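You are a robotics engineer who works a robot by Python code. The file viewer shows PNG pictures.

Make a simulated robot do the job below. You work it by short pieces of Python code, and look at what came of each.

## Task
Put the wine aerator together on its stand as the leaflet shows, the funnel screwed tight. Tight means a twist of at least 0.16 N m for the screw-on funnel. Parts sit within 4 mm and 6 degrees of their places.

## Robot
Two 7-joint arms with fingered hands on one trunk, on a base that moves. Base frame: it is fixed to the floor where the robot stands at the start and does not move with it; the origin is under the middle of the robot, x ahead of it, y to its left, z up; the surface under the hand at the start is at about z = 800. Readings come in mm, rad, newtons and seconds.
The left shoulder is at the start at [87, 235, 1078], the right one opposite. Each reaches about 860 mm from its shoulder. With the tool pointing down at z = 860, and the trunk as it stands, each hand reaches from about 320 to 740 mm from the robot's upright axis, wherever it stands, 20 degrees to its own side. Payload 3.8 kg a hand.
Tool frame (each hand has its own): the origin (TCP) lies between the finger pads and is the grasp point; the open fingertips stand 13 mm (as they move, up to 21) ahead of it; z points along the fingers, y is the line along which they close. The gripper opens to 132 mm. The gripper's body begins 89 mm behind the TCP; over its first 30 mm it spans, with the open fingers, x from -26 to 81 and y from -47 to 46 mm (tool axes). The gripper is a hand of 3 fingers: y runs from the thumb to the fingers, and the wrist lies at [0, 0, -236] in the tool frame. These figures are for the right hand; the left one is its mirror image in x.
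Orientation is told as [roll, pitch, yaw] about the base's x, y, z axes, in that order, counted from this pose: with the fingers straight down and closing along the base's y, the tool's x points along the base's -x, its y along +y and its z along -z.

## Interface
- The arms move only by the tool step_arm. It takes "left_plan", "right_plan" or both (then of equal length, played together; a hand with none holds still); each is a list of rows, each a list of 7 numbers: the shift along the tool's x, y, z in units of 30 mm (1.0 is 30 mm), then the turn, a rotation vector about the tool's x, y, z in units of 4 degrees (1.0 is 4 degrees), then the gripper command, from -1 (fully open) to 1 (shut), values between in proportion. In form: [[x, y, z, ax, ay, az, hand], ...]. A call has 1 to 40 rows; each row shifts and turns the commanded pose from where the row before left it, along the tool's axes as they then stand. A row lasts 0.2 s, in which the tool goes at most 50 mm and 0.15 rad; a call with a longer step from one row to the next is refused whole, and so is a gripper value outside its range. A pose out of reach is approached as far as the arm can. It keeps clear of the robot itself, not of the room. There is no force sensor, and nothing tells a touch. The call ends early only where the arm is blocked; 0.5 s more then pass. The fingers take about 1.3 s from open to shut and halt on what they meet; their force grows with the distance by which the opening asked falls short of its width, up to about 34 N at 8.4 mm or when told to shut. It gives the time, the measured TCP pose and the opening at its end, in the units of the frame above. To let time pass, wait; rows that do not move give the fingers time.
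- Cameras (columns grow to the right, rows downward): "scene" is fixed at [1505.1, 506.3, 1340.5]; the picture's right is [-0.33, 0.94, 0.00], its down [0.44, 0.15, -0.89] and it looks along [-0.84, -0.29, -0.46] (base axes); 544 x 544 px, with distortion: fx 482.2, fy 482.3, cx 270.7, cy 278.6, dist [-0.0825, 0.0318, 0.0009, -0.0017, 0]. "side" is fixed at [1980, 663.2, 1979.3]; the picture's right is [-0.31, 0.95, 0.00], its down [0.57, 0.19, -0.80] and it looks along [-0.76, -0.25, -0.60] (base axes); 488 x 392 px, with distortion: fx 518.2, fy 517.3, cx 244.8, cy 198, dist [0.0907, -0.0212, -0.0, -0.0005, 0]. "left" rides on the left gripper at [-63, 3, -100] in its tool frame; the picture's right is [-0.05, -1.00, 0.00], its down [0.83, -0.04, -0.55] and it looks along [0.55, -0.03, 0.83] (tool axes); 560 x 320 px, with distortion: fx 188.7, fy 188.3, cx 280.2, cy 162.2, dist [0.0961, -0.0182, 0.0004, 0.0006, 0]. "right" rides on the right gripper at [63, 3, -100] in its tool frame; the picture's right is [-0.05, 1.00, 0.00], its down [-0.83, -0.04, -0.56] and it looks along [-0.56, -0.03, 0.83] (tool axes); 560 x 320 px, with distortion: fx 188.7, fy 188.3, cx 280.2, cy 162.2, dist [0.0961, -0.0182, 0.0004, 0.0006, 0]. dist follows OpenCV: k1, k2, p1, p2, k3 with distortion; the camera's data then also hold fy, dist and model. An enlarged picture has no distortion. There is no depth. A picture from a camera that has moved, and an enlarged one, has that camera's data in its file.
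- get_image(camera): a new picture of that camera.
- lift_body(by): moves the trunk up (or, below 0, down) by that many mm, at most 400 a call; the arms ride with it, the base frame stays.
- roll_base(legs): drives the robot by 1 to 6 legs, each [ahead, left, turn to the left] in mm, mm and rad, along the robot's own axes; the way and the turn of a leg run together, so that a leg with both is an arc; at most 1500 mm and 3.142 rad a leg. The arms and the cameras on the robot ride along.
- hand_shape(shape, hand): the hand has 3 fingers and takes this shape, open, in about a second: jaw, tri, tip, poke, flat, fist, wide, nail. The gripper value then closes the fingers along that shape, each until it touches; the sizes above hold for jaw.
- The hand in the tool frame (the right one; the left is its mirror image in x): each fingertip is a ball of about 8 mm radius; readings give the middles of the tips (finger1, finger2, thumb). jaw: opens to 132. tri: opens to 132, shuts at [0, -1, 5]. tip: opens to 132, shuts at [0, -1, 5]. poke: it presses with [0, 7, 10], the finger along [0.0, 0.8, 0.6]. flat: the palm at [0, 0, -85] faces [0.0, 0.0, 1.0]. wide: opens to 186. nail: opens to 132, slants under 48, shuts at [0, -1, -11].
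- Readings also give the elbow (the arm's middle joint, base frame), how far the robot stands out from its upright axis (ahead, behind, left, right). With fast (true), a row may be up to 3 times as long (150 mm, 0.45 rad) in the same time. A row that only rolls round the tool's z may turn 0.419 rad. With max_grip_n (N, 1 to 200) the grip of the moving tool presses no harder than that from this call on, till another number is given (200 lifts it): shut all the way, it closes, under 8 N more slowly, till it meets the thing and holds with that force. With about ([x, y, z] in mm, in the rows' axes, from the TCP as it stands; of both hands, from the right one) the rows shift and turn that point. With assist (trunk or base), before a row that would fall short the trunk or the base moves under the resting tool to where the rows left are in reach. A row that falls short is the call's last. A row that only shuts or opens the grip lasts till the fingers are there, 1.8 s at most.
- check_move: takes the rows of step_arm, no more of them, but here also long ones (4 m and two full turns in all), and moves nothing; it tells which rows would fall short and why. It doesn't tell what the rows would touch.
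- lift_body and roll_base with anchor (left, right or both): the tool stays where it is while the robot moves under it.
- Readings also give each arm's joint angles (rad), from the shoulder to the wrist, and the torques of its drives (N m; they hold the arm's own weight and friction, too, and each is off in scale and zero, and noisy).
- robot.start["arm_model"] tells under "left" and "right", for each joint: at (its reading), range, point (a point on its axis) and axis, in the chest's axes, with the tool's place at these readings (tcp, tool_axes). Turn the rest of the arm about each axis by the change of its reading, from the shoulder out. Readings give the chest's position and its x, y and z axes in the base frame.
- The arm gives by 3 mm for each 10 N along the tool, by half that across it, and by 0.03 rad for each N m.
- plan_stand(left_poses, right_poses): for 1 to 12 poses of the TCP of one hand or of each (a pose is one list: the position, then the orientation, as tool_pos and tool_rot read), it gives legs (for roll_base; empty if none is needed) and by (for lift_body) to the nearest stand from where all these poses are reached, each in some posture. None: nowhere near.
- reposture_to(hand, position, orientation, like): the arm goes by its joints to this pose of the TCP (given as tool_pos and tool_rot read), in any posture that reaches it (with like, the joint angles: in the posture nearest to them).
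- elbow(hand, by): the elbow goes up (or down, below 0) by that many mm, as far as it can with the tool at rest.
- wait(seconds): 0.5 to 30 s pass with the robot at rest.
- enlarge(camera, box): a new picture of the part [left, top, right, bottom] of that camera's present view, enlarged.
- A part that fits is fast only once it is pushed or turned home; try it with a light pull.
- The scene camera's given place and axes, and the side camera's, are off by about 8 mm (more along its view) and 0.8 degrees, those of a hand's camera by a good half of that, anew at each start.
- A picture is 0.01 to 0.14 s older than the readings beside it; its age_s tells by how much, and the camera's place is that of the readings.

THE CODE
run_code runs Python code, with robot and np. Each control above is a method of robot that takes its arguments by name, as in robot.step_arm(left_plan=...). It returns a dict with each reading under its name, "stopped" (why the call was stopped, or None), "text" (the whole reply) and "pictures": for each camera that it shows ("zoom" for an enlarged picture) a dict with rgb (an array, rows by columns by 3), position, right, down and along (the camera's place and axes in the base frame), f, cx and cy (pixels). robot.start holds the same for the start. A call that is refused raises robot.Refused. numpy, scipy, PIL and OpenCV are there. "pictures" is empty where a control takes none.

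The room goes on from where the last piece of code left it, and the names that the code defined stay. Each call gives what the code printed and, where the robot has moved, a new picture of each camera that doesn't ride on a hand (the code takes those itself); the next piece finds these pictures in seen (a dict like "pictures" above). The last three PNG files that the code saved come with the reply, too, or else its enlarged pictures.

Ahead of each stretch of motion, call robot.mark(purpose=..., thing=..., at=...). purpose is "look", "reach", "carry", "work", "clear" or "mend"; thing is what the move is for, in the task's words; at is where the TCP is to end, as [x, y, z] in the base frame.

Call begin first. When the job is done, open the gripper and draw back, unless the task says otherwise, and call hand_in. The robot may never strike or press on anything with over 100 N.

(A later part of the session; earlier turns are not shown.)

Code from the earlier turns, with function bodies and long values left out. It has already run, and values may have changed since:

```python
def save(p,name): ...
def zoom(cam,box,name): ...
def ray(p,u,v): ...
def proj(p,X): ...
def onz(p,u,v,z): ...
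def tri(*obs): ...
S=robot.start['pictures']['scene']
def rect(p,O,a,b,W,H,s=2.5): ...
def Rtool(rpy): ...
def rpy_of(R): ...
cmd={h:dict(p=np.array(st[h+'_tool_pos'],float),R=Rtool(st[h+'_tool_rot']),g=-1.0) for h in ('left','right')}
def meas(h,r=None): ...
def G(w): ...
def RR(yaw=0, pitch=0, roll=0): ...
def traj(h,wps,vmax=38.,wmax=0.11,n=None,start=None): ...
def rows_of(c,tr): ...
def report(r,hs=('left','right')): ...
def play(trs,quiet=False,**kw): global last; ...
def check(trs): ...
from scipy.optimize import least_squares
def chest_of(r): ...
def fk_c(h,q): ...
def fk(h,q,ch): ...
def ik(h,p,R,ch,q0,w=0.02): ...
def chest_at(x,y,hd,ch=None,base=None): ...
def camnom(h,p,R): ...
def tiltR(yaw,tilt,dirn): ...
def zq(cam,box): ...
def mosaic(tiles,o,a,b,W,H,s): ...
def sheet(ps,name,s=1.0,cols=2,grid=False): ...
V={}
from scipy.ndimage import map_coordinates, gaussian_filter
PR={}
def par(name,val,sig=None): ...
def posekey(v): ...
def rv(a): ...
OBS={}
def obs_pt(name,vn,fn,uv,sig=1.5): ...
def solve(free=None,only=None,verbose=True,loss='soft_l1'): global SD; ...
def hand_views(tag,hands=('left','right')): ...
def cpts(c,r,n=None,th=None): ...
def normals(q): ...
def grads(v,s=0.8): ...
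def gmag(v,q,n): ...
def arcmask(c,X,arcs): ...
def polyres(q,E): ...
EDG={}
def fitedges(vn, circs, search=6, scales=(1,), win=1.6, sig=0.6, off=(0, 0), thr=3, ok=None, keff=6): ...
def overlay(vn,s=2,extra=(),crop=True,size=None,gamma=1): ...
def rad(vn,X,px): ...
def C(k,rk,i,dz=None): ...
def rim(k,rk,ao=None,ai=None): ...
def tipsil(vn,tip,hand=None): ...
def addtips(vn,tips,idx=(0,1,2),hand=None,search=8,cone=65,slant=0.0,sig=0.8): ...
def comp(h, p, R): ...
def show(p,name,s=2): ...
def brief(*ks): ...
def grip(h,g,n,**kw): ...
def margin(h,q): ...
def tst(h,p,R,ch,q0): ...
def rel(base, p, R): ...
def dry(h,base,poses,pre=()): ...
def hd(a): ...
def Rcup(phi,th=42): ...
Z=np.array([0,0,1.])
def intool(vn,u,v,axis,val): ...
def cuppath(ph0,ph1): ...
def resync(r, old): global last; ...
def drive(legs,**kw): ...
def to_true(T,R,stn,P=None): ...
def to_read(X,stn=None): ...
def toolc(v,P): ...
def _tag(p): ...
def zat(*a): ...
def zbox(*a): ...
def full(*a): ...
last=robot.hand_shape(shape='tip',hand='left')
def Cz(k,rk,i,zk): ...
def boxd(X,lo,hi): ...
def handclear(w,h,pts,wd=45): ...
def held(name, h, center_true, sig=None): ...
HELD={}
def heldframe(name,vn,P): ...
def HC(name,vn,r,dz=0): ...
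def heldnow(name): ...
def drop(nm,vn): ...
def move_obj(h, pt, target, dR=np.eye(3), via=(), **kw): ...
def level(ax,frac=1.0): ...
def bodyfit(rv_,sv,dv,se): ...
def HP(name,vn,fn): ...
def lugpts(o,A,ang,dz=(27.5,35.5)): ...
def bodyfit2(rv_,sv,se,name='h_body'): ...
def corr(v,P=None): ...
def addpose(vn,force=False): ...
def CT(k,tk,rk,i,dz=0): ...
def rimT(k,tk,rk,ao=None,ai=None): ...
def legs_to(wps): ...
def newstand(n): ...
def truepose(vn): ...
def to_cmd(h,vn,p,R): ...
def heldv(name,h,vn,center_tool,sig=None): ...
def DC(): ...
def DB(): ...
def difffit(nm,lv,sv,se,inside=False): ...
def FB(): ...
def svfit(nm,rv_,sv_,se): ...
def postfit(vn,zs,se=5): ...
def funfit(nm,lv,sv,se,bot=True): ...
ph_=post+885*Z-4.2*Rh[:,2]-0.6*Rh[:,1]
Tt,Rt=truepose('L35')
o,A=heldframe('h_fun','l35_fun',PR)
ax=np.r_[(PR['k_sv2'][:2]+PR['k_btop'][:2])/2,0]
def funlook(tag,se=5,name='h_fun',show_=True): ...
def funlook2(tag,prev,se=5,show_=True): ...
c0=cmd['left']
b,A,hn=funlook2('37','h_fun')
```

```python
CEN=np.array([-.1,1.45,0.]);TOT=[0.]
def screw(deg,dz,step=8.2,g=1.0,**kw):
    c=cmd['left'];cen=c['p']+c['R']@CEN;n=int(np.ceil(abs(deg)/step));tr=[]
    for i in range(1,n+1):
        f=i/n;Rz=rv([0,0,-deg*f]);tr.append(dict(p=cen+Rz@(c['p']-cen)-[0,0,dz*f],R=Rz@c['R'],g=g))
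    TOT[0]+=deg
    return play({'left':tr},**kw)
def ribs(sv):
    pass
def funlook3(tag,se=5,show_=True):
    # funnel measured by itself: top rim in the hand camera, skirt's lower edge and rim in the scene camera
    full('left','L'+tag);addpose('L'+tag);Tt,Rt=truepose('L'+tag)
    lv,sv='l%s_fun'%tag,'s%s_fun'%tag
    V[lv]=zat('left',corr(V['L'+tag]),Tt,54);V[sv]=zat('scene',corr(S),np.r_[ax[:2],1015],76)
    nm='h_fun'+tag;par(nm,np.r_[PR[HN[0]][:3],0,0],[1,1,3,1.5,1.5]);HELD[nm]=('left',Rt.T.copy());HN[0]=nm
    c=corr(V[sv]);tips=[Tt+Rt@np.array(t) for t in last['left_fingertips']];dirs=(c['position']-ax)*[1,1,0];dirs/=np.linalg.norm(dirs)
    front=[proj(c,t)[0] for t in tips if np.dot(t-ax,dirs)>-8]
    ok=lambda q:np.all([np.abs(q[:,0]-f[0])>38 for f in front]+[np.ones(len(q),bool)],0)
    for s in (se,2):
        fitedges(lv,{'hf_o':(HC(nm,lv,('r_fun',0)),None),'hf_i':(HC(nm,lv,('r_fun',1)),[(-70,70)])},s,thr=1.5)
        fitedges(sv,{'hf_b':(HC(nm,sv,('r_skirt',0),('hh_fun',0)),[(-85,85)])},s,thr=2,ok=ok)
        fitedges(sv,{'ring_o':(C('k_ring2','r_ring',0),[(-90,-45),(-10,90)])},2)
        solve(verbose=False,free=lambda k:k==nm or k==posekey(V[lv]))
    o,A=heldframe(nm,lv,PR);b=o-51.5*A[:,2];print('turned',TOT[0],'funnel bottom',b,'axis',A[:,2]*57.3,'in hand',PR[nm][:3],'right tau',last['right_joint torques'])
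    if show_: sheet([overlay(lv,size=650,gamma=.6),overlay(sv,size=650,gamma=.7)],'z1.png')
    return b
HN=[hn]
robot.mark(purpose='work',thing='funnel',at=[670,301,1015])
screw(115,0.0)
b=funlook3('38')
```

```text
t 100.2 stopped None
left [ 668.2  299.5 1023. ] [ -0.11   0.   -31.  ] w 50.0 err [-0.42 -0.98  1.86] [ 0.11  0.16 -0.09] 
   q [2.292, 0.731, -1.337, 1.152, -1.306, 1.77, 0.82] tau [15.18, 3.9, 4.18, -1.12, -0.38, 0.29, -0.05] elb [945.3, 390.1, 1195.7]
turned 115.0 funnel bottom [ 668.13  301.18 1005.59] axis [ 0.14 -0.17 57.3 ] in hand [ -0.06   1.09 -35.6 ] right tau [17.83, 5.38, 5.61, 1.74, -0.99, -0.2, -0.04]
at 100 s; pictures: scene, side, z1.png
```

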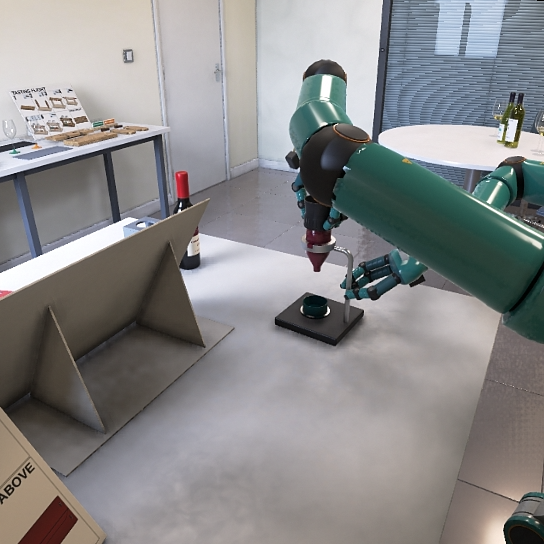

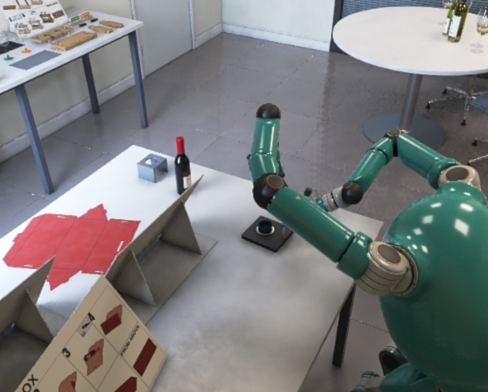

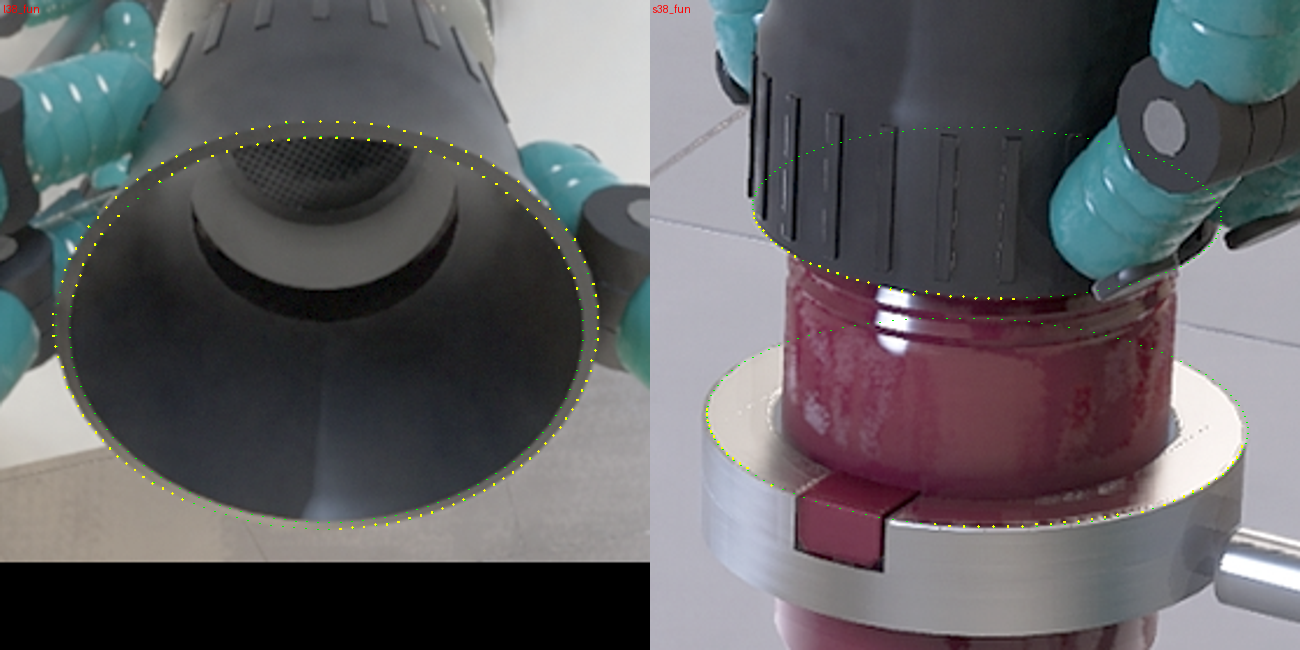

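```python
def skirt_z(sv):
    E,_=EDG[(sv,'hf_b')];c=corr(V[sv]);lat=np.cross(Z,(c['position']-ax)*[1,1,0]);lat/=np.linalg.norm(lat)
    s=least_squares(lambda x:polyres(proj(c,cpts(ax+x[0]*Z+x[1]*lat,PR['r_skirt'][0])),E),[1005,0],loss='soft_l1');return s.x
for t in ('35','36','37','38'): print(t,skirt_z('s%s_fun'%t))
def gapimg(lv):
    v=V[lv];c=corr(v);nm=[k for k in HELD if k=='h_fun'+lv[1:3]] or ['h_fun'];o,A=heldframe(nm[0],lv,PR)
    far=(o-c['position'])*[1,1,0];far/=np.linalg.norm(far)
    dz=np.arange(18,48,.1);q=proj(c,[o+far*20.2-d*Z for d in dz]);im=v['rgb'].astype(float).mean(2)
    val=map_coordinates(im,q.T[::-1],order=1);g=np.gradient(gaussian_filter(val,2))
    return dz[g.argmin()],dz[g.argmax()],val[::10].round()
for t in ('36','37','38'): print(t,gapimg('l%s_fun'%t))
```

```text
35 [1030.13    0.93]
36 [1013.21   -0.4 ]
37 [1007.2     0.09]
38 [1005.99    0.27]
36 (np.float64(30.900000000000183), np.float64(45.9000000000004), array([ 7.,  8.,  7.,  7.,  7.,  8.,  7.,  8.,  9.,  8.,  9., 11., 11.,  9.,  9.,  9.,  9.,  9.,  8.,  7.,  5.,  5.,  5.,  6.,  6.,  5.,  7.,  8.,
       37., 54.]))
37 (np.float64(31.000000000000185), np.float64(39.80000000000031), array([ 9.,  8., 10.,  9., 10., 10., 11., 10., 11., 11., 12., 12., 11.,  8.,  5.,  5.,  5.,  6.,  5.,  5.,  5.,  3., 35., 59., 54., 55., 55., 56.,
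       55., 55.]))
38 (np.float64(30.800000000000182), np.float64(39.60000000000031), array([13., 11., 11., 10., 10., 10., 10., 10.,  8.,  8.,  9.,  9., 10.,  4.,  2.,  2.,  2.,  1.,  1.,  3.,  2.,  8., 46., 49., 48., 48., 48., 48.,
       47., 47.]))
at 100 s; pictures: none, as the robot has not moved
```

```python
def screw_tr(deg,dz,step=8.2,g=1.0,c=None):
    c=c or cmd['left'];cen=c['p']+c['R']@CEN;n=int(np.ceil(abs(deg)/step));tr=[]
    for i in range(1,n+1):
        f=i/n;Rz=rv([0,0,-deg*f]);tr.append(dict(p=cen+Rz@(c['p']-cen)-[0,0,dz*f],R=Rz@c['R'],g=g))
    return tr
txt=check({'left':screw_tr(210,2.0)});print(txt)
if 'short' not in txt:
    screw(210,2.0)
    b=funlook3('39');print(skirt_z('s39_fun'))
```

```text
every row is in reach
left fingertips at the last pose, as now bent (base frame): [[636.0, 297.0, 1013.0], [647.0, 276.0, 1013.0], [699.0, 318.0, 1013.0]]
t 105.7 stopped None
left [ 670.4  301.8 1019.6] [  0.34  -0.4  118.77] w 50.4 err [-0.36 -0.49  0.46] [-0.04  0.51 -0.31] 
   q [2.189, 0.721, -1.19, 1.182, -1.414, 1.824, -2.822] tau [14.55, 2.59, 4.03, -0.55, -0.05, 0.04, 0.0] elb [949.7, 382.6, 1175.5]
turned 325.0 funnel bottom [ 667.55  301.08 1004.29] axis [ 1.44  0.44 57.28] in hand [ -0.02   1.51 -35.7 ] right tau [17.94, 5.91, 5.56, 1.96, -1.11, -0.33, 0.0]
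[1004.59    0.21]
at 106 s; pictures: scene, side, z1.png
```

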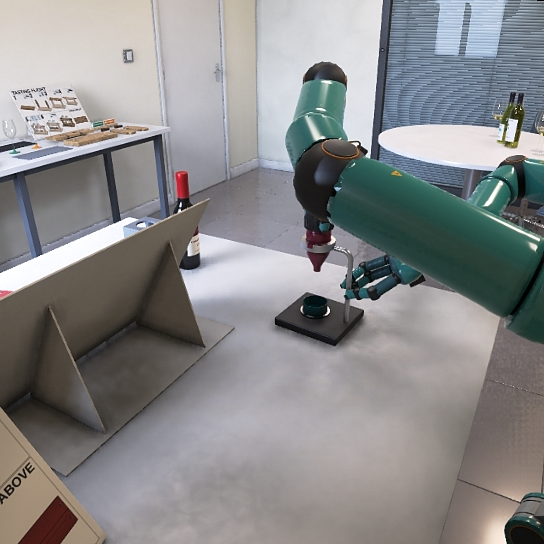

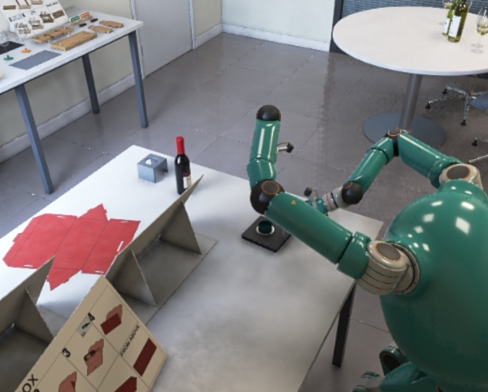

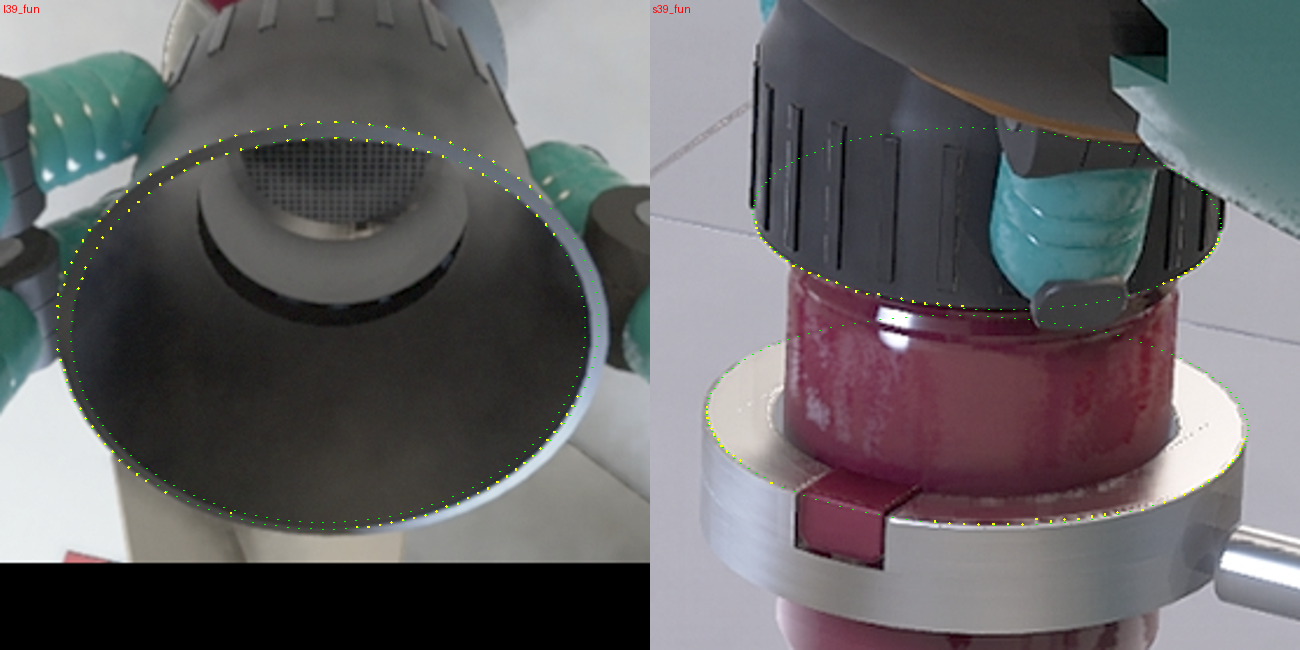

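```python
def unwind(deg,dz=0.,w=68):
    global last
    c=cmd['left'];n=int(np.ceil(deg/23.));k=np.arange(n+1)+.5;v=np.minimum(1,np.minimum(k/1.0,(n+1-k)/1.0));v=v/v.sum()*deg
    rows=[[0,0,0,0,0,0,G(w)]]+([[0,0,-dz/30,0,0,0,G(w)]] if dz else [])+[[0,0,0,0,0,-float(a)/4,G(w)] for a in v]
    txt=robot.check_move(left_plan=rows)['text']
    if 'short' in txt: print(txt);return False
    r=robot.step_arm(left_plan=rows,about=CEN.tolist());last=r
    cen=c['p']+c['R']@(CEN-[0,0,dz]);R=c['R']@rv([0,0,-deg]);cmd['left']=dict(p=cen-R@CEN,R=R,g=G(w));report(r,['left']);return True
if unwind(330,1.5):
    b=funlook3('40');print(skirt_z('s40_fun'))
```

```text
t 110.6 stopped None
left [ 670.3  300.3 1019.9] [ 0.06 -0.11 89.21] w 66.4 err [-0.6  -1.24 -0.74] [-0.11  0.07  0.12] 
   q [2.428, 0.754, -1.623, 1.173, -1.101, 1.618, 2.868] tau [16.72, 4.05, 5.36, -2.29, -0.13, 0.2, 0.04] elb [950.2, 402.8, 1227.2]
turned 325.0 funnel bottom [ 667.75  301.01 1004.31] axis [ 1.54  0.23 57.28] in hand [  0.01   1.76 -35.98] right tau [17.61, 5.57, 5.55, 1.81, -1.01, -0.16, -0.04]
[1004.5     0.06]
at 111 s; pictures: scene, side, z1.png
```

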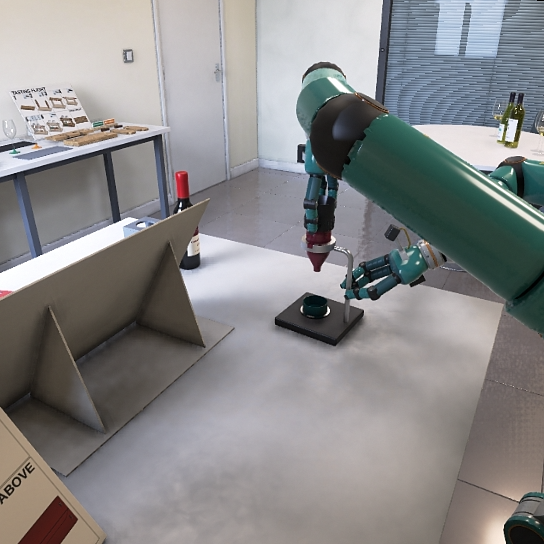

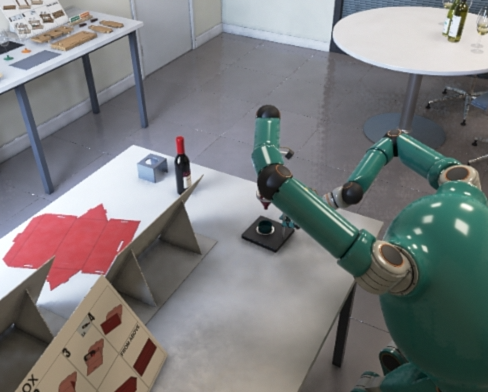

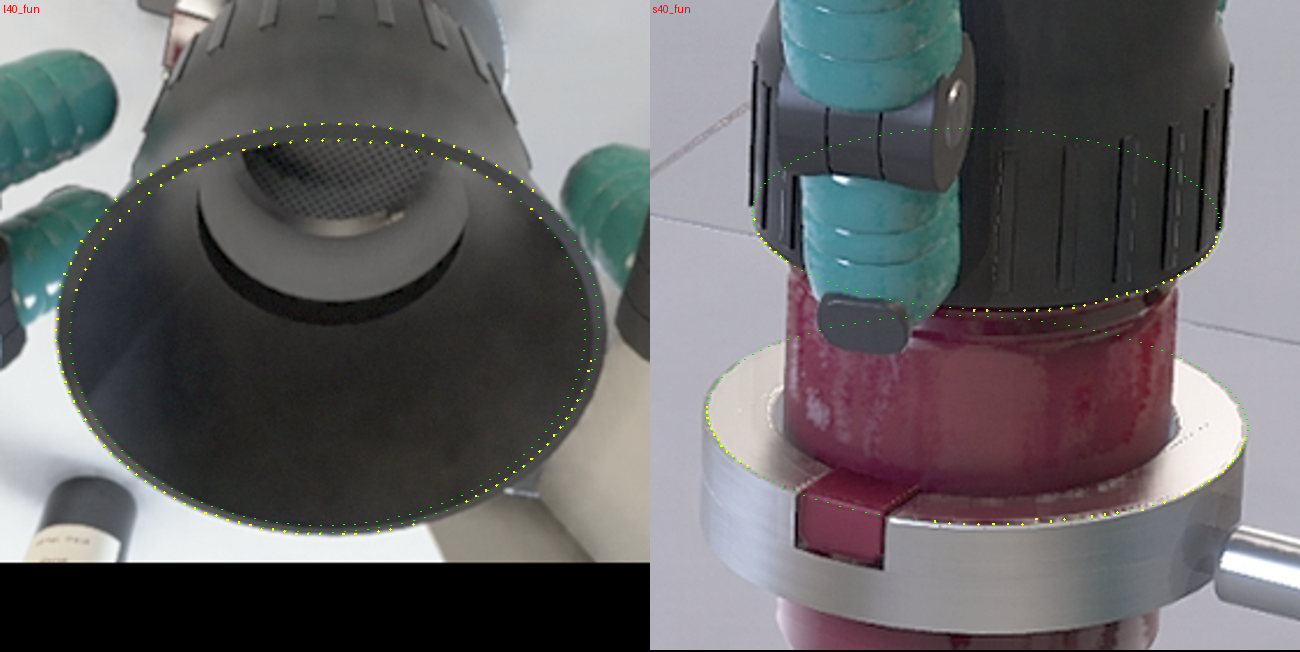

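```python
grip('left',1.0,7)
c=dict(cmd['left']);c['p']=c['p']-[0,0,.8]
t1=screw_tr(165,1.6,c=c);txt=check({'left':t1+screw_tr(165,1.6,c=t1[-1])});print(txt)
if 'short' not in txt:
    play({'left':t1});TOT[0]+=165
    if abs(last['left_joint torques'][6]-.03)<.12:
        screw(165,1.6)
    b=funlook3('41');print(skirt_z('s41_fun'))
```

```text
t 111.9 stopped None
left [ 670.   300.7 1018.3] [ 0.11 -0.11 88.87] w 49.9 err [-0.9  -0.84 -2.34] [-0.11  0.13 -0.22] 
   q [2.426, 0.756, -1.621, 1.176, -1.103, 1.616, 2.866] tau [16.96, 2.7, 4.78, -2.32, -0.14, 0.27, 0.03] elb [952.5, 398.1, 1227.8]
Traceback (most recent call last):
  File "code84", line 4, in <module>
    t1=screw_tr(165,1.6,c=c);txt=check({'left':t1+screw_tr(165,1.6,c=t1[-1])});print(txt)
                                 ~~~~~^^^^^^^^^^^^^^^^^^^^^^^^^^^^^^^^^^^^^^^^
  File "code9", line 58, in check
    return robot.check_move(**{h+'_plan':rows_of(cmd[h],t) for h,t in trs.items()})['text']
           ~~~~~~~~~~~~~~~~^^^^^^^^^^^^^^^^^^^^^^^^^^^^^^^^^^^^^^^^^^^^^^^^^^^^^^^^
Refused: the rows must be a list of 1 to 40 entries
at 112 s; pictures: scene, side
```

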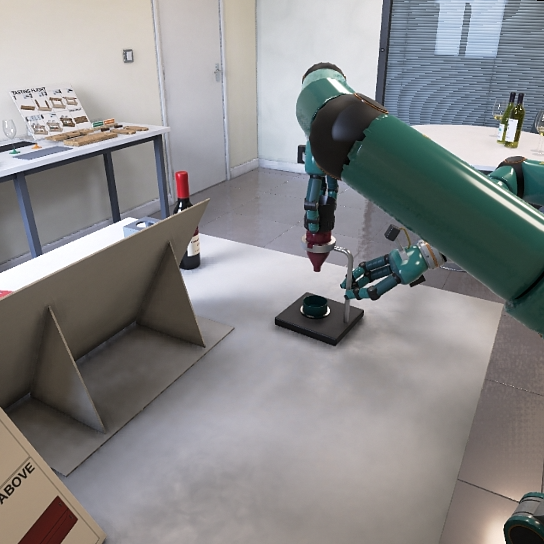

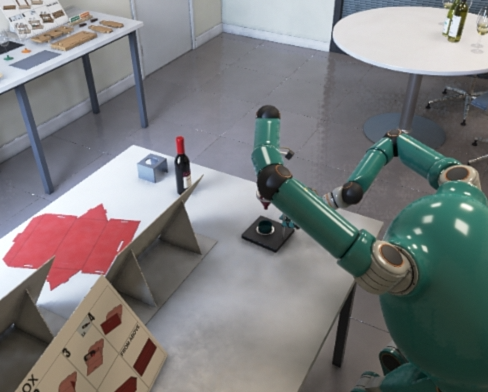

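```python
c=dict(cmd['left']);c['p']=c['p']-[0,0,1.8]
t1=screw_tr(165,1.6,c=c);txt=check({'left':(t1+screw_tr(165,1.6,c=t1[-1]))[1::2]});print(txt)
if 'short' not in txt:
    play({'left':t1});TOT[0]+=165
    if abs(last['left_joint torques'][6]-.03)<.12:
        screw(165,1.6)
    b=funlook3('41');print(skirt_z('s41_fun'))
```

```text
every row is in reach
left fingertips at the last pose, as now bent (base frame): [[635.0, 296.0, 1008.0], [647.0, 275.0, 1008.0], [699.0, 318.0, 1009.0]]
t 117.1 stopped None
left [ 666.8  300.9 1015.1] [ -0.23  -0.06 -76.15] w 50.7 err [-1.22 -0.51 -2.14] [ 0.11  0.25 -0.24] 
   q [2.288, 0.74, -1.36, 1.176, -1.297, 1.742, 0.044] tau [18.75, 3.58, 5.78, -1.55, -0.22, 0.3, -0.01] elb [946.8, 387.3, 1193.8]
t 122.2 stopped None
left [ 670.   302.2 1014.1] [  0.11  -0.46 118.72] w 50.9 err [-0.76 -0.08 -1.54] [ 0.14  0.22 -0.37] 
   q [2.204, 0.724, -1.196, 1.185, -1.407, 1.827, -2.82] tau [18.61, 3.4, 5.71, -1.25, -0.01, 0.21, 0.07] elb [946.4, 381.4, 1169.0]
turned 655.0 funnel bottom [ 669.3   304.07 1000.86] axis [ 0.15 -1.16 57.29] in hand [  0.36   0.13 -37.41] right tau [17.45, 6.14, 5.53, 1.63, -1.09, -0.1, -0.02]
[1000.57    2.37]
at 122 s; pictures: scene, side, z1.png
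```

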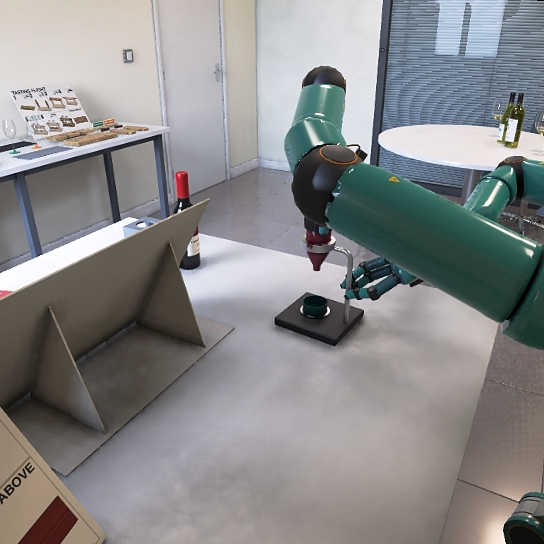

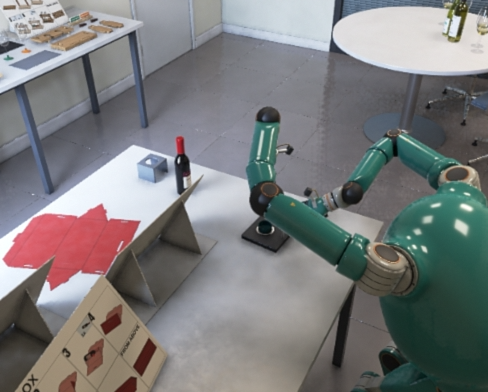

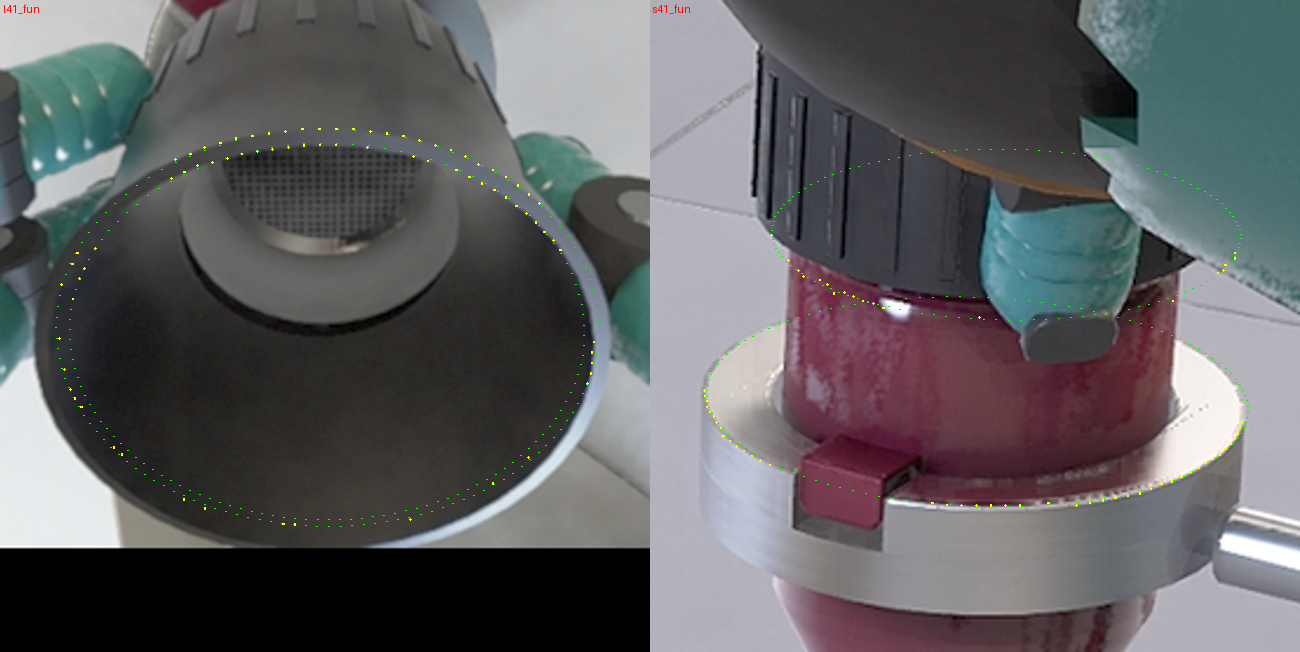

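```python
c0=cmd['left'];play({'left':[dict(p=c0['p']-[0,0,1.0],R=c0['R'],g=1.0)]},quiet=True)
if unwind(330,5.0):
    PR[HN[0]][:3]=[0,1.5,-35]
    b=funlook3('42',se=8);print(skirt_z('s42_fun'))
```

```text
t 127.7 stopped None
left [ 670.7  301.5 1017.3] [-0.06 -0.   88.92] w 67.3 err [-0.2  -0.03 -2.33] [-0.21 -0.16 -0.17] 
   q [2.417, 0.752, -1.616, 1.178, -1.112, 1.616, 2.869] tau [18.04, 3.7, 4.96, -2.46, -0.06, 0.22, 0.01] elb [949.1, 400.6, 1228.8]
turned 655.0 funnel bottom [ 667.74  300.66 1001.48] axis [ 1.01  0.69 57.29] in hand [  0.64   1.51 -35.4 ] right tau [17.78, 6.95, 5.32, 1.43, -0.97, -0.08, 0.01]
[1001.85   -0.04]
at 128 s; pictures: scene, side, z1.png
```

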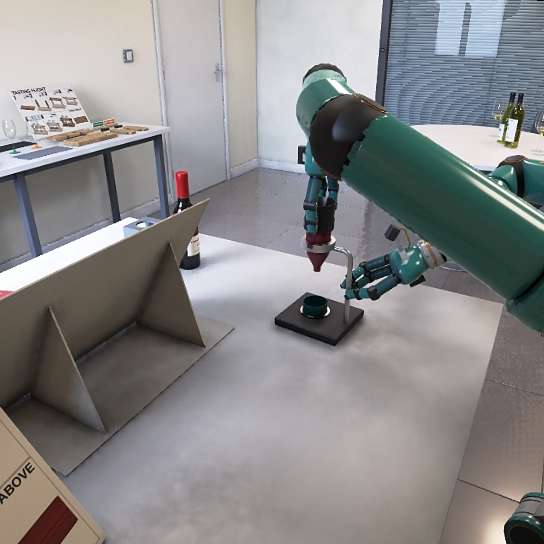

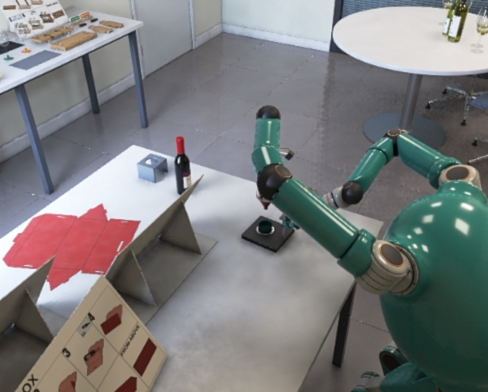

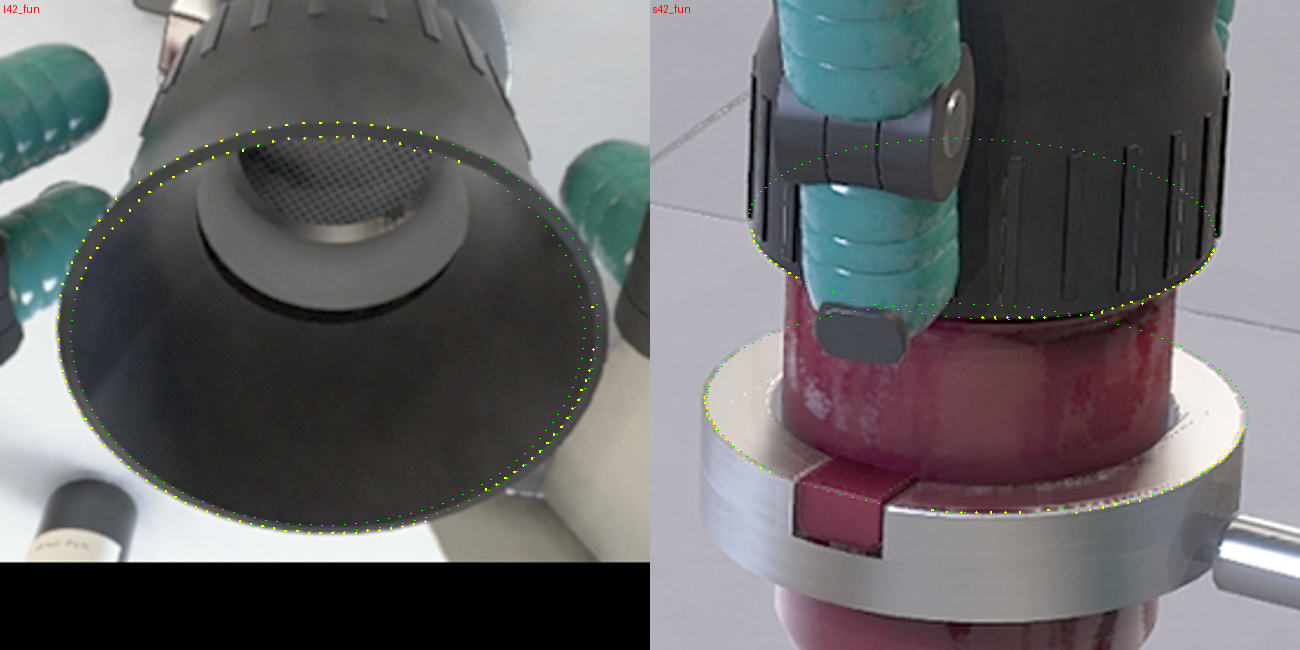

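```python
c0=cmd['left'];p=c0['p']+c0['R']@np.array([.5,0,0])
play({'left':[dict(p=p,R=c0['R'],g=1.0),dict(p=p-[0,0,.7],R=c0['R'],g=1.0),dict(p=p-[0,0,1.4],R=c0['R'],g=1.0)]},max_grip_n=9)
b=funlook3('43',se=8);print(skirt_z('s43_fun'),last['left_fingertips'])
```

```text
t 129.5 stopped None
left [ 670.5  301.6 1017.1] [-0.    0.11 88.81] w 49.0 err [-0.4   0.57 -1.13] [-0.32 -0.1  -0.28] 
   q [2.416, 0.754, -1.616, 1.18, -1.114, 1.614, 2.868] tau [14.84, 2.86, 4.25, -1.83, -0.04, 0.18, 0.07] elb [949.1, 400.6, 1228.8]
turned 655.0 funnel bottom [ 668.49  300.68 1001.39] axis [-0.06  0.86 57.29] in hand [  1.3    1.58 -35.24] right tau [17.13, 5.86, 5.33, 1.41, -1.18, -0.12, -0.01]
[1001.78    0.03] [[-11.9, 33.7, 5.1], [12.1, 33.5, 5.2], [-0.3, -32.4, 4.3]]
at 130 s; pictures: scene, side, z1.png
```

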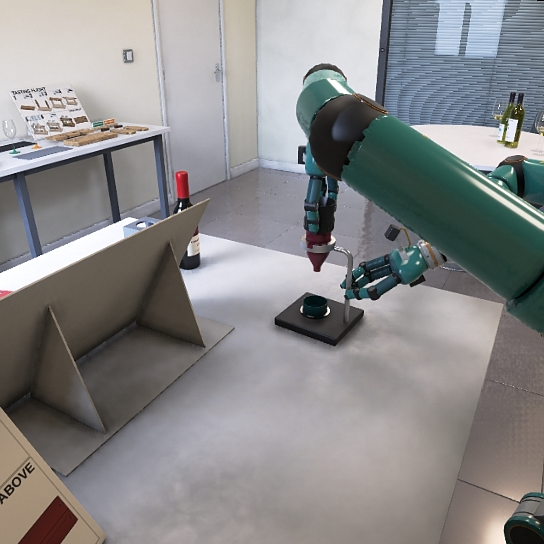

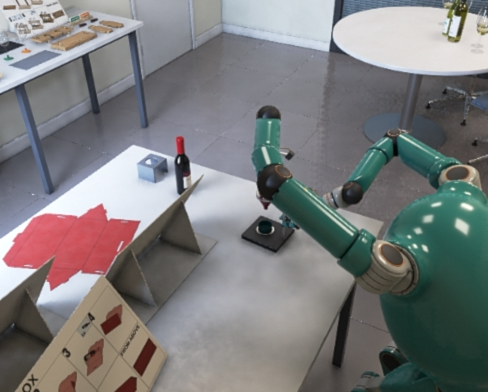

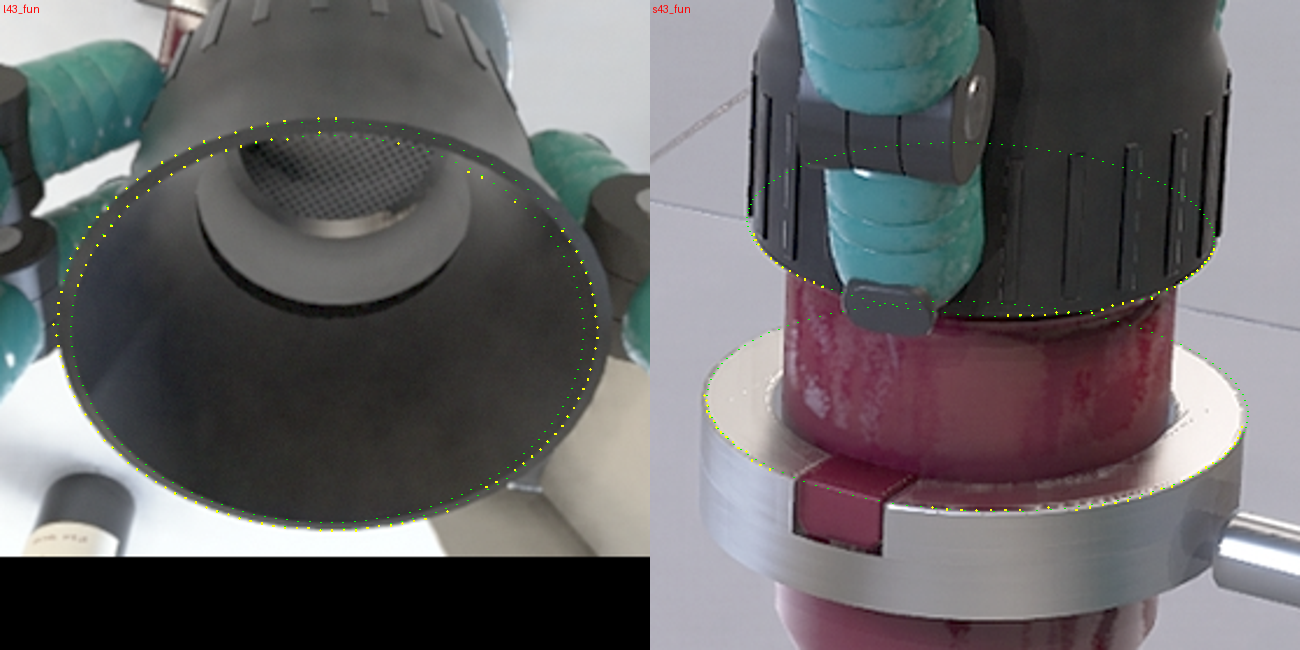

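```python
for d in (200,66,66):
    screw(d,d/120.)
    if abs(last['left_joint torques'][6]-.03)>.13: break
b=funlook3('44',se=8);print(skirt_z('s44_fun'))
```

```text
t 135.0 stopped None
left [ 667.3  302.2 1015.4] [   0.     -0.57 -111.21] w 48.8 err [-0.83  0.44 -1.17] [-0.31  0.23 -0.3 ] 
   q [2.253, 0.731, -1.304, 1.182, -1.342, 1.765, -0.56] tau [15.21, 3.42, 4.48, -1.02, -0.26, -0.14, 0.04] elb [948.7, 385.9, 1184.4]
t 137.2 stopped None
left [ 668.8  302.1 1014.9] [   0.23   -0.74 -177.1 ] w 48.8 err [-0.67 -0.5  -1.12] [-0.15  0.53 -0.19] 
   q [2.21, 0.733, -1.222, 1.201, -1.393, 1.799, -1.691] tau [15.4, 2.81, 4.96, -0.62, -0.04, 0.08, -0.03] elb [952.3, 383.2, 1173.2]
t 139.3 stopped None
left [ 670.   301.  1013.1] [  0.17  -0.29 116.94] w 48.8 err [-0.78 -0.72 -2.37] [ 0.04  0.1  -0.15] 
   q [2.18, 0.717, -1.164, 1.187, -1.435, 1.841, -2.848] tau [15.74, 3.39, 4.48, -0.52, 0.03, 0.23, -0.04] elb [946.8, 378.9, 1165.1]
turned 987.0 funnel bottom [668.27 301.45 998.66] axis [ 0.36 -0.52 57.3 ] in hand [  0.88   1.82 -35.87] right tau [18.02, 6.02, 5.44, 1.36, -1.25, -0.11, -0.06]
[999.     0.25]
at 139 s; pictures: scene, side, z1.png
```

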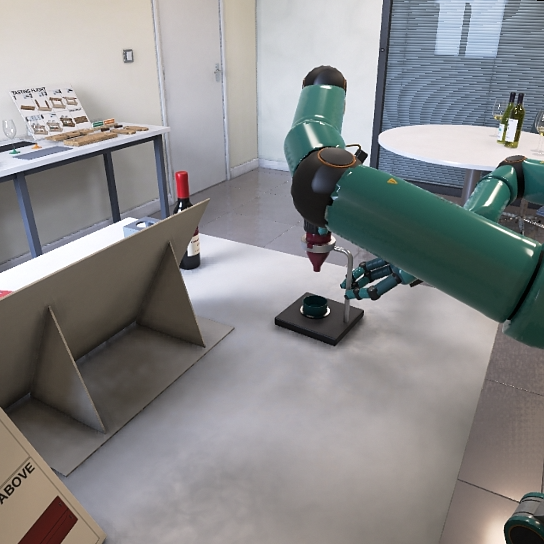

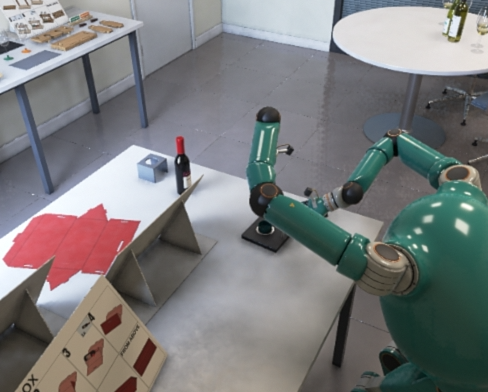

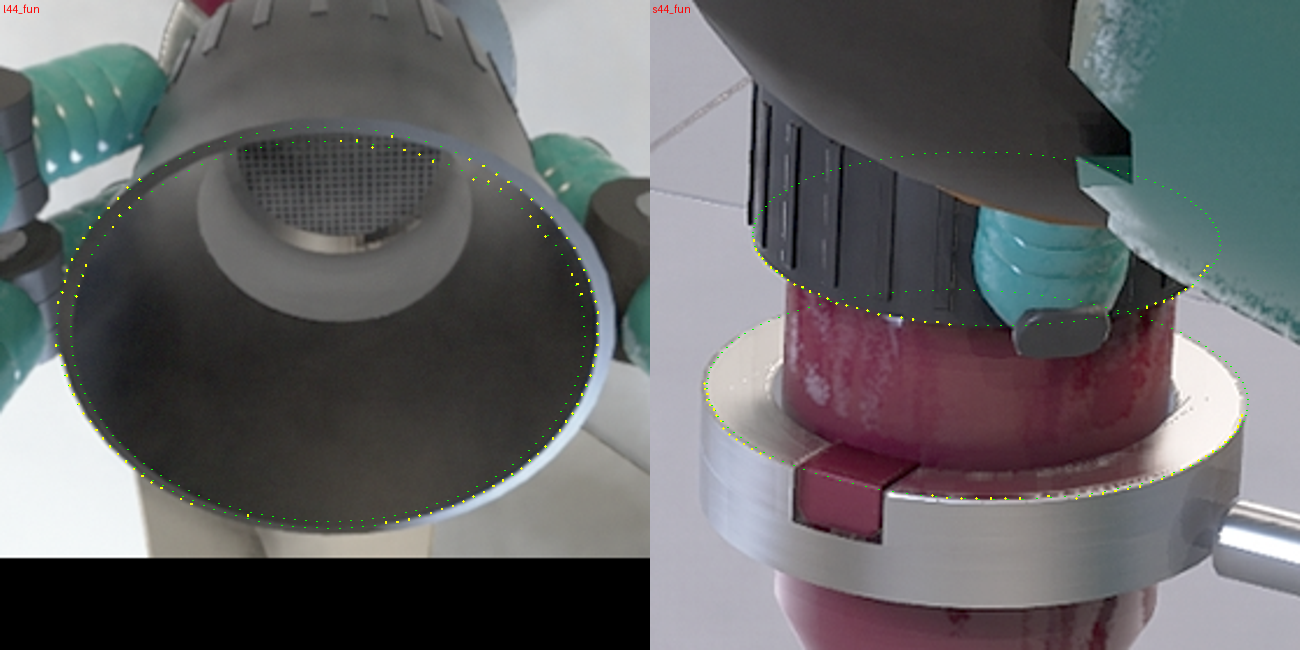

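```python
if unwind(240,1.6):
    c0=cmd['left'];p=c0['p']
    tau0=[last['left_joint torques'][6]]
    play({'left':[dict(p=p,R=c0['R'],g=1.0),dict(p=p-[0,0,.7],R=c0['R'],g=1.0),dict(p=p-[0,0,1.4],R=c0['R'],g=1.0)]},max_grip_n=9)
    PR[HN[0]][:3]=[0.5,1.5,-36]
    b=funlook3('45',se=8);print(skirt_z('s45_fun'),last['left_fingertips'])
```

```text
t 143.4 stopped None
left [ 669.4  299.9 1012.9] [-0.06  0.52 -3.15] w 67.9 err [ 0.12  0.2  -4.17] [-0.16  0.33 -0.24] 
   q [2.334, 0.754, -1.445, 1.182, -1.234, 1.693, 1.3] tau [17.72, 3.86, 5.14, -1.68, -0.17, 0.27, -0.04] elb [951.9, 390.6, 1199.2]
t 145.2 stopped None
left [ 669.4  300.  1012.4] [-0.17  0.52 -3.5 ] w 49.2 err [ 0.12  0.3  -3.27] [-0.28  0.34 -0.58] 
   q [2.332, 0.756, -1.445, 1.183, -1.234, 1.691, 1.297] tau [16.65, 3.58, 4.67, -1.94, -0.06, 0.26, 0.07] elb [951.9, 390.6, 1199.2]
turned 987.0 funnel bottom [666.96 300.21 998.36] axis [ 0.64  0.69 57.29] in hand [  1.72   0.12 -37.01] right tau [17.28, 6.21, 5.53, 1.51, -1.2, -0.12, -0.08]
[999.11  -0.05] [[-12.4, 32.7, 5.7], [11.9, 32.7, 5.5], [0.0, -33.5, 3.6]]
at 145 s; pictures: scene, side, z1.png
```

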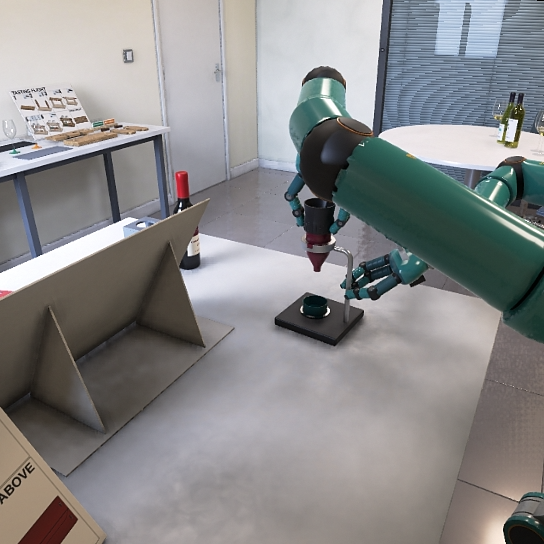

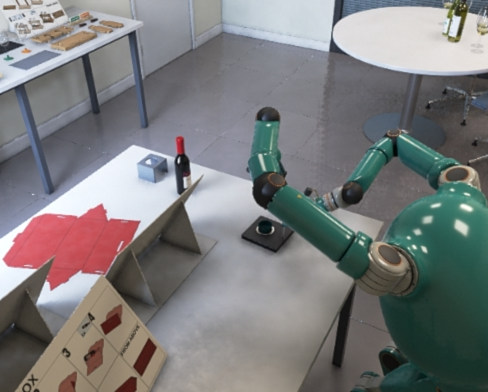

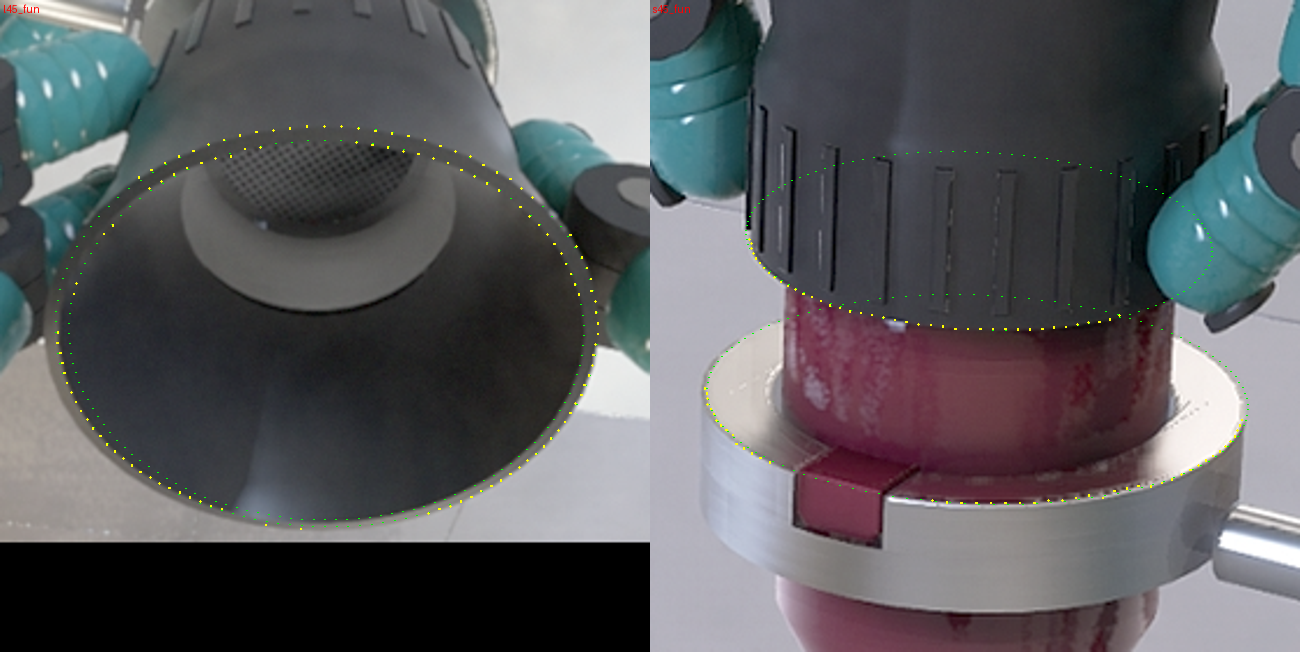

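```python
def ribphase():
    T,R=meas('left');p=zbox('left',[225,85,340,150]);c=corr(p)
    T,R=toolc(p,PR) if False else p['tool'];c=corr(dict(p,tool=(T,R),st=None),{**PR,**{k:np.zeros(6) for k in [posekey(p)]}})
    th=np.radians(np.arange(-40,40.1,.25));im=p['rgb'].astype(float).mean(2);prof=0
    for z in (1.,3.,5.,7.):
        X=np.array([T+R@np.array([.8-28.6*np.cos(t),1.2+28.6*np.sin(t),z]) for t in th]);prof=prof+map_coordinates(im,proj(c,X).T[::-1],order=1)
    prof=prof-gaussian_filter(prof,25);return prof,p
HIST=[];P0_,pz=ribphase();ZS=[pz]
def shift(a,b):
    s=[np.dot(a[40:-40],np.roll(b,-k)[40:-40]) for k in range(-30,31)];return (np.argmax(s)-30)*.25
step=24
for i in range(9):
    screw(step,step/120.,quiet=True)
    tau=last['left_joint torques'][6];pr,pz=ribphase();ZS.append(pz)
    HIST.append((TOT[0],tau));print(TOT[0],'tau7',tau,'q7',last['left_joint angles'][6],'slip',shift(P0_,pr),'stopped',last['stopped'],'right',last['right_joint torques'][4:]);P0_=pr
    if tau<-.11 or last['stopped']: break
b=funlook3('46',se=8);print(skirt_z('s46_fun'))
sheet([z for z in ZS[-4:]],'z2.png',s=.8)
```

```text
1011.0 tau7 -0.06 q7 0.878 slip 0.25 stopped None right [-1.21, -0.16, -0.06]
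1035.0 tau7 -0.05 q7 0.464 slip 0.0 stopped None right [-1.24, -0.11, -0.04]
1059.0 tau7 -0.03 q7 0.058 slip 0.5 stopped None right [-1.21, -0.31, -0.06]
1083.0 tau7 -0.2 q7 -0.353 slip 1.5 stopped None right [-1.23, -0.2, -0.04]
turned 1083.0 funnel bottom [669.67 300.78 998.2 ] axis [-0.77  0.69 57.29] in hand [  1.02   1.01 -37.61] right tau [17.49, 5.14, 5.59, 1.29, -1.23, -0.2, -0.04]
[998.27  -0.24]
at 149 s; pictures: scene, side, z1.png, z2.png
```

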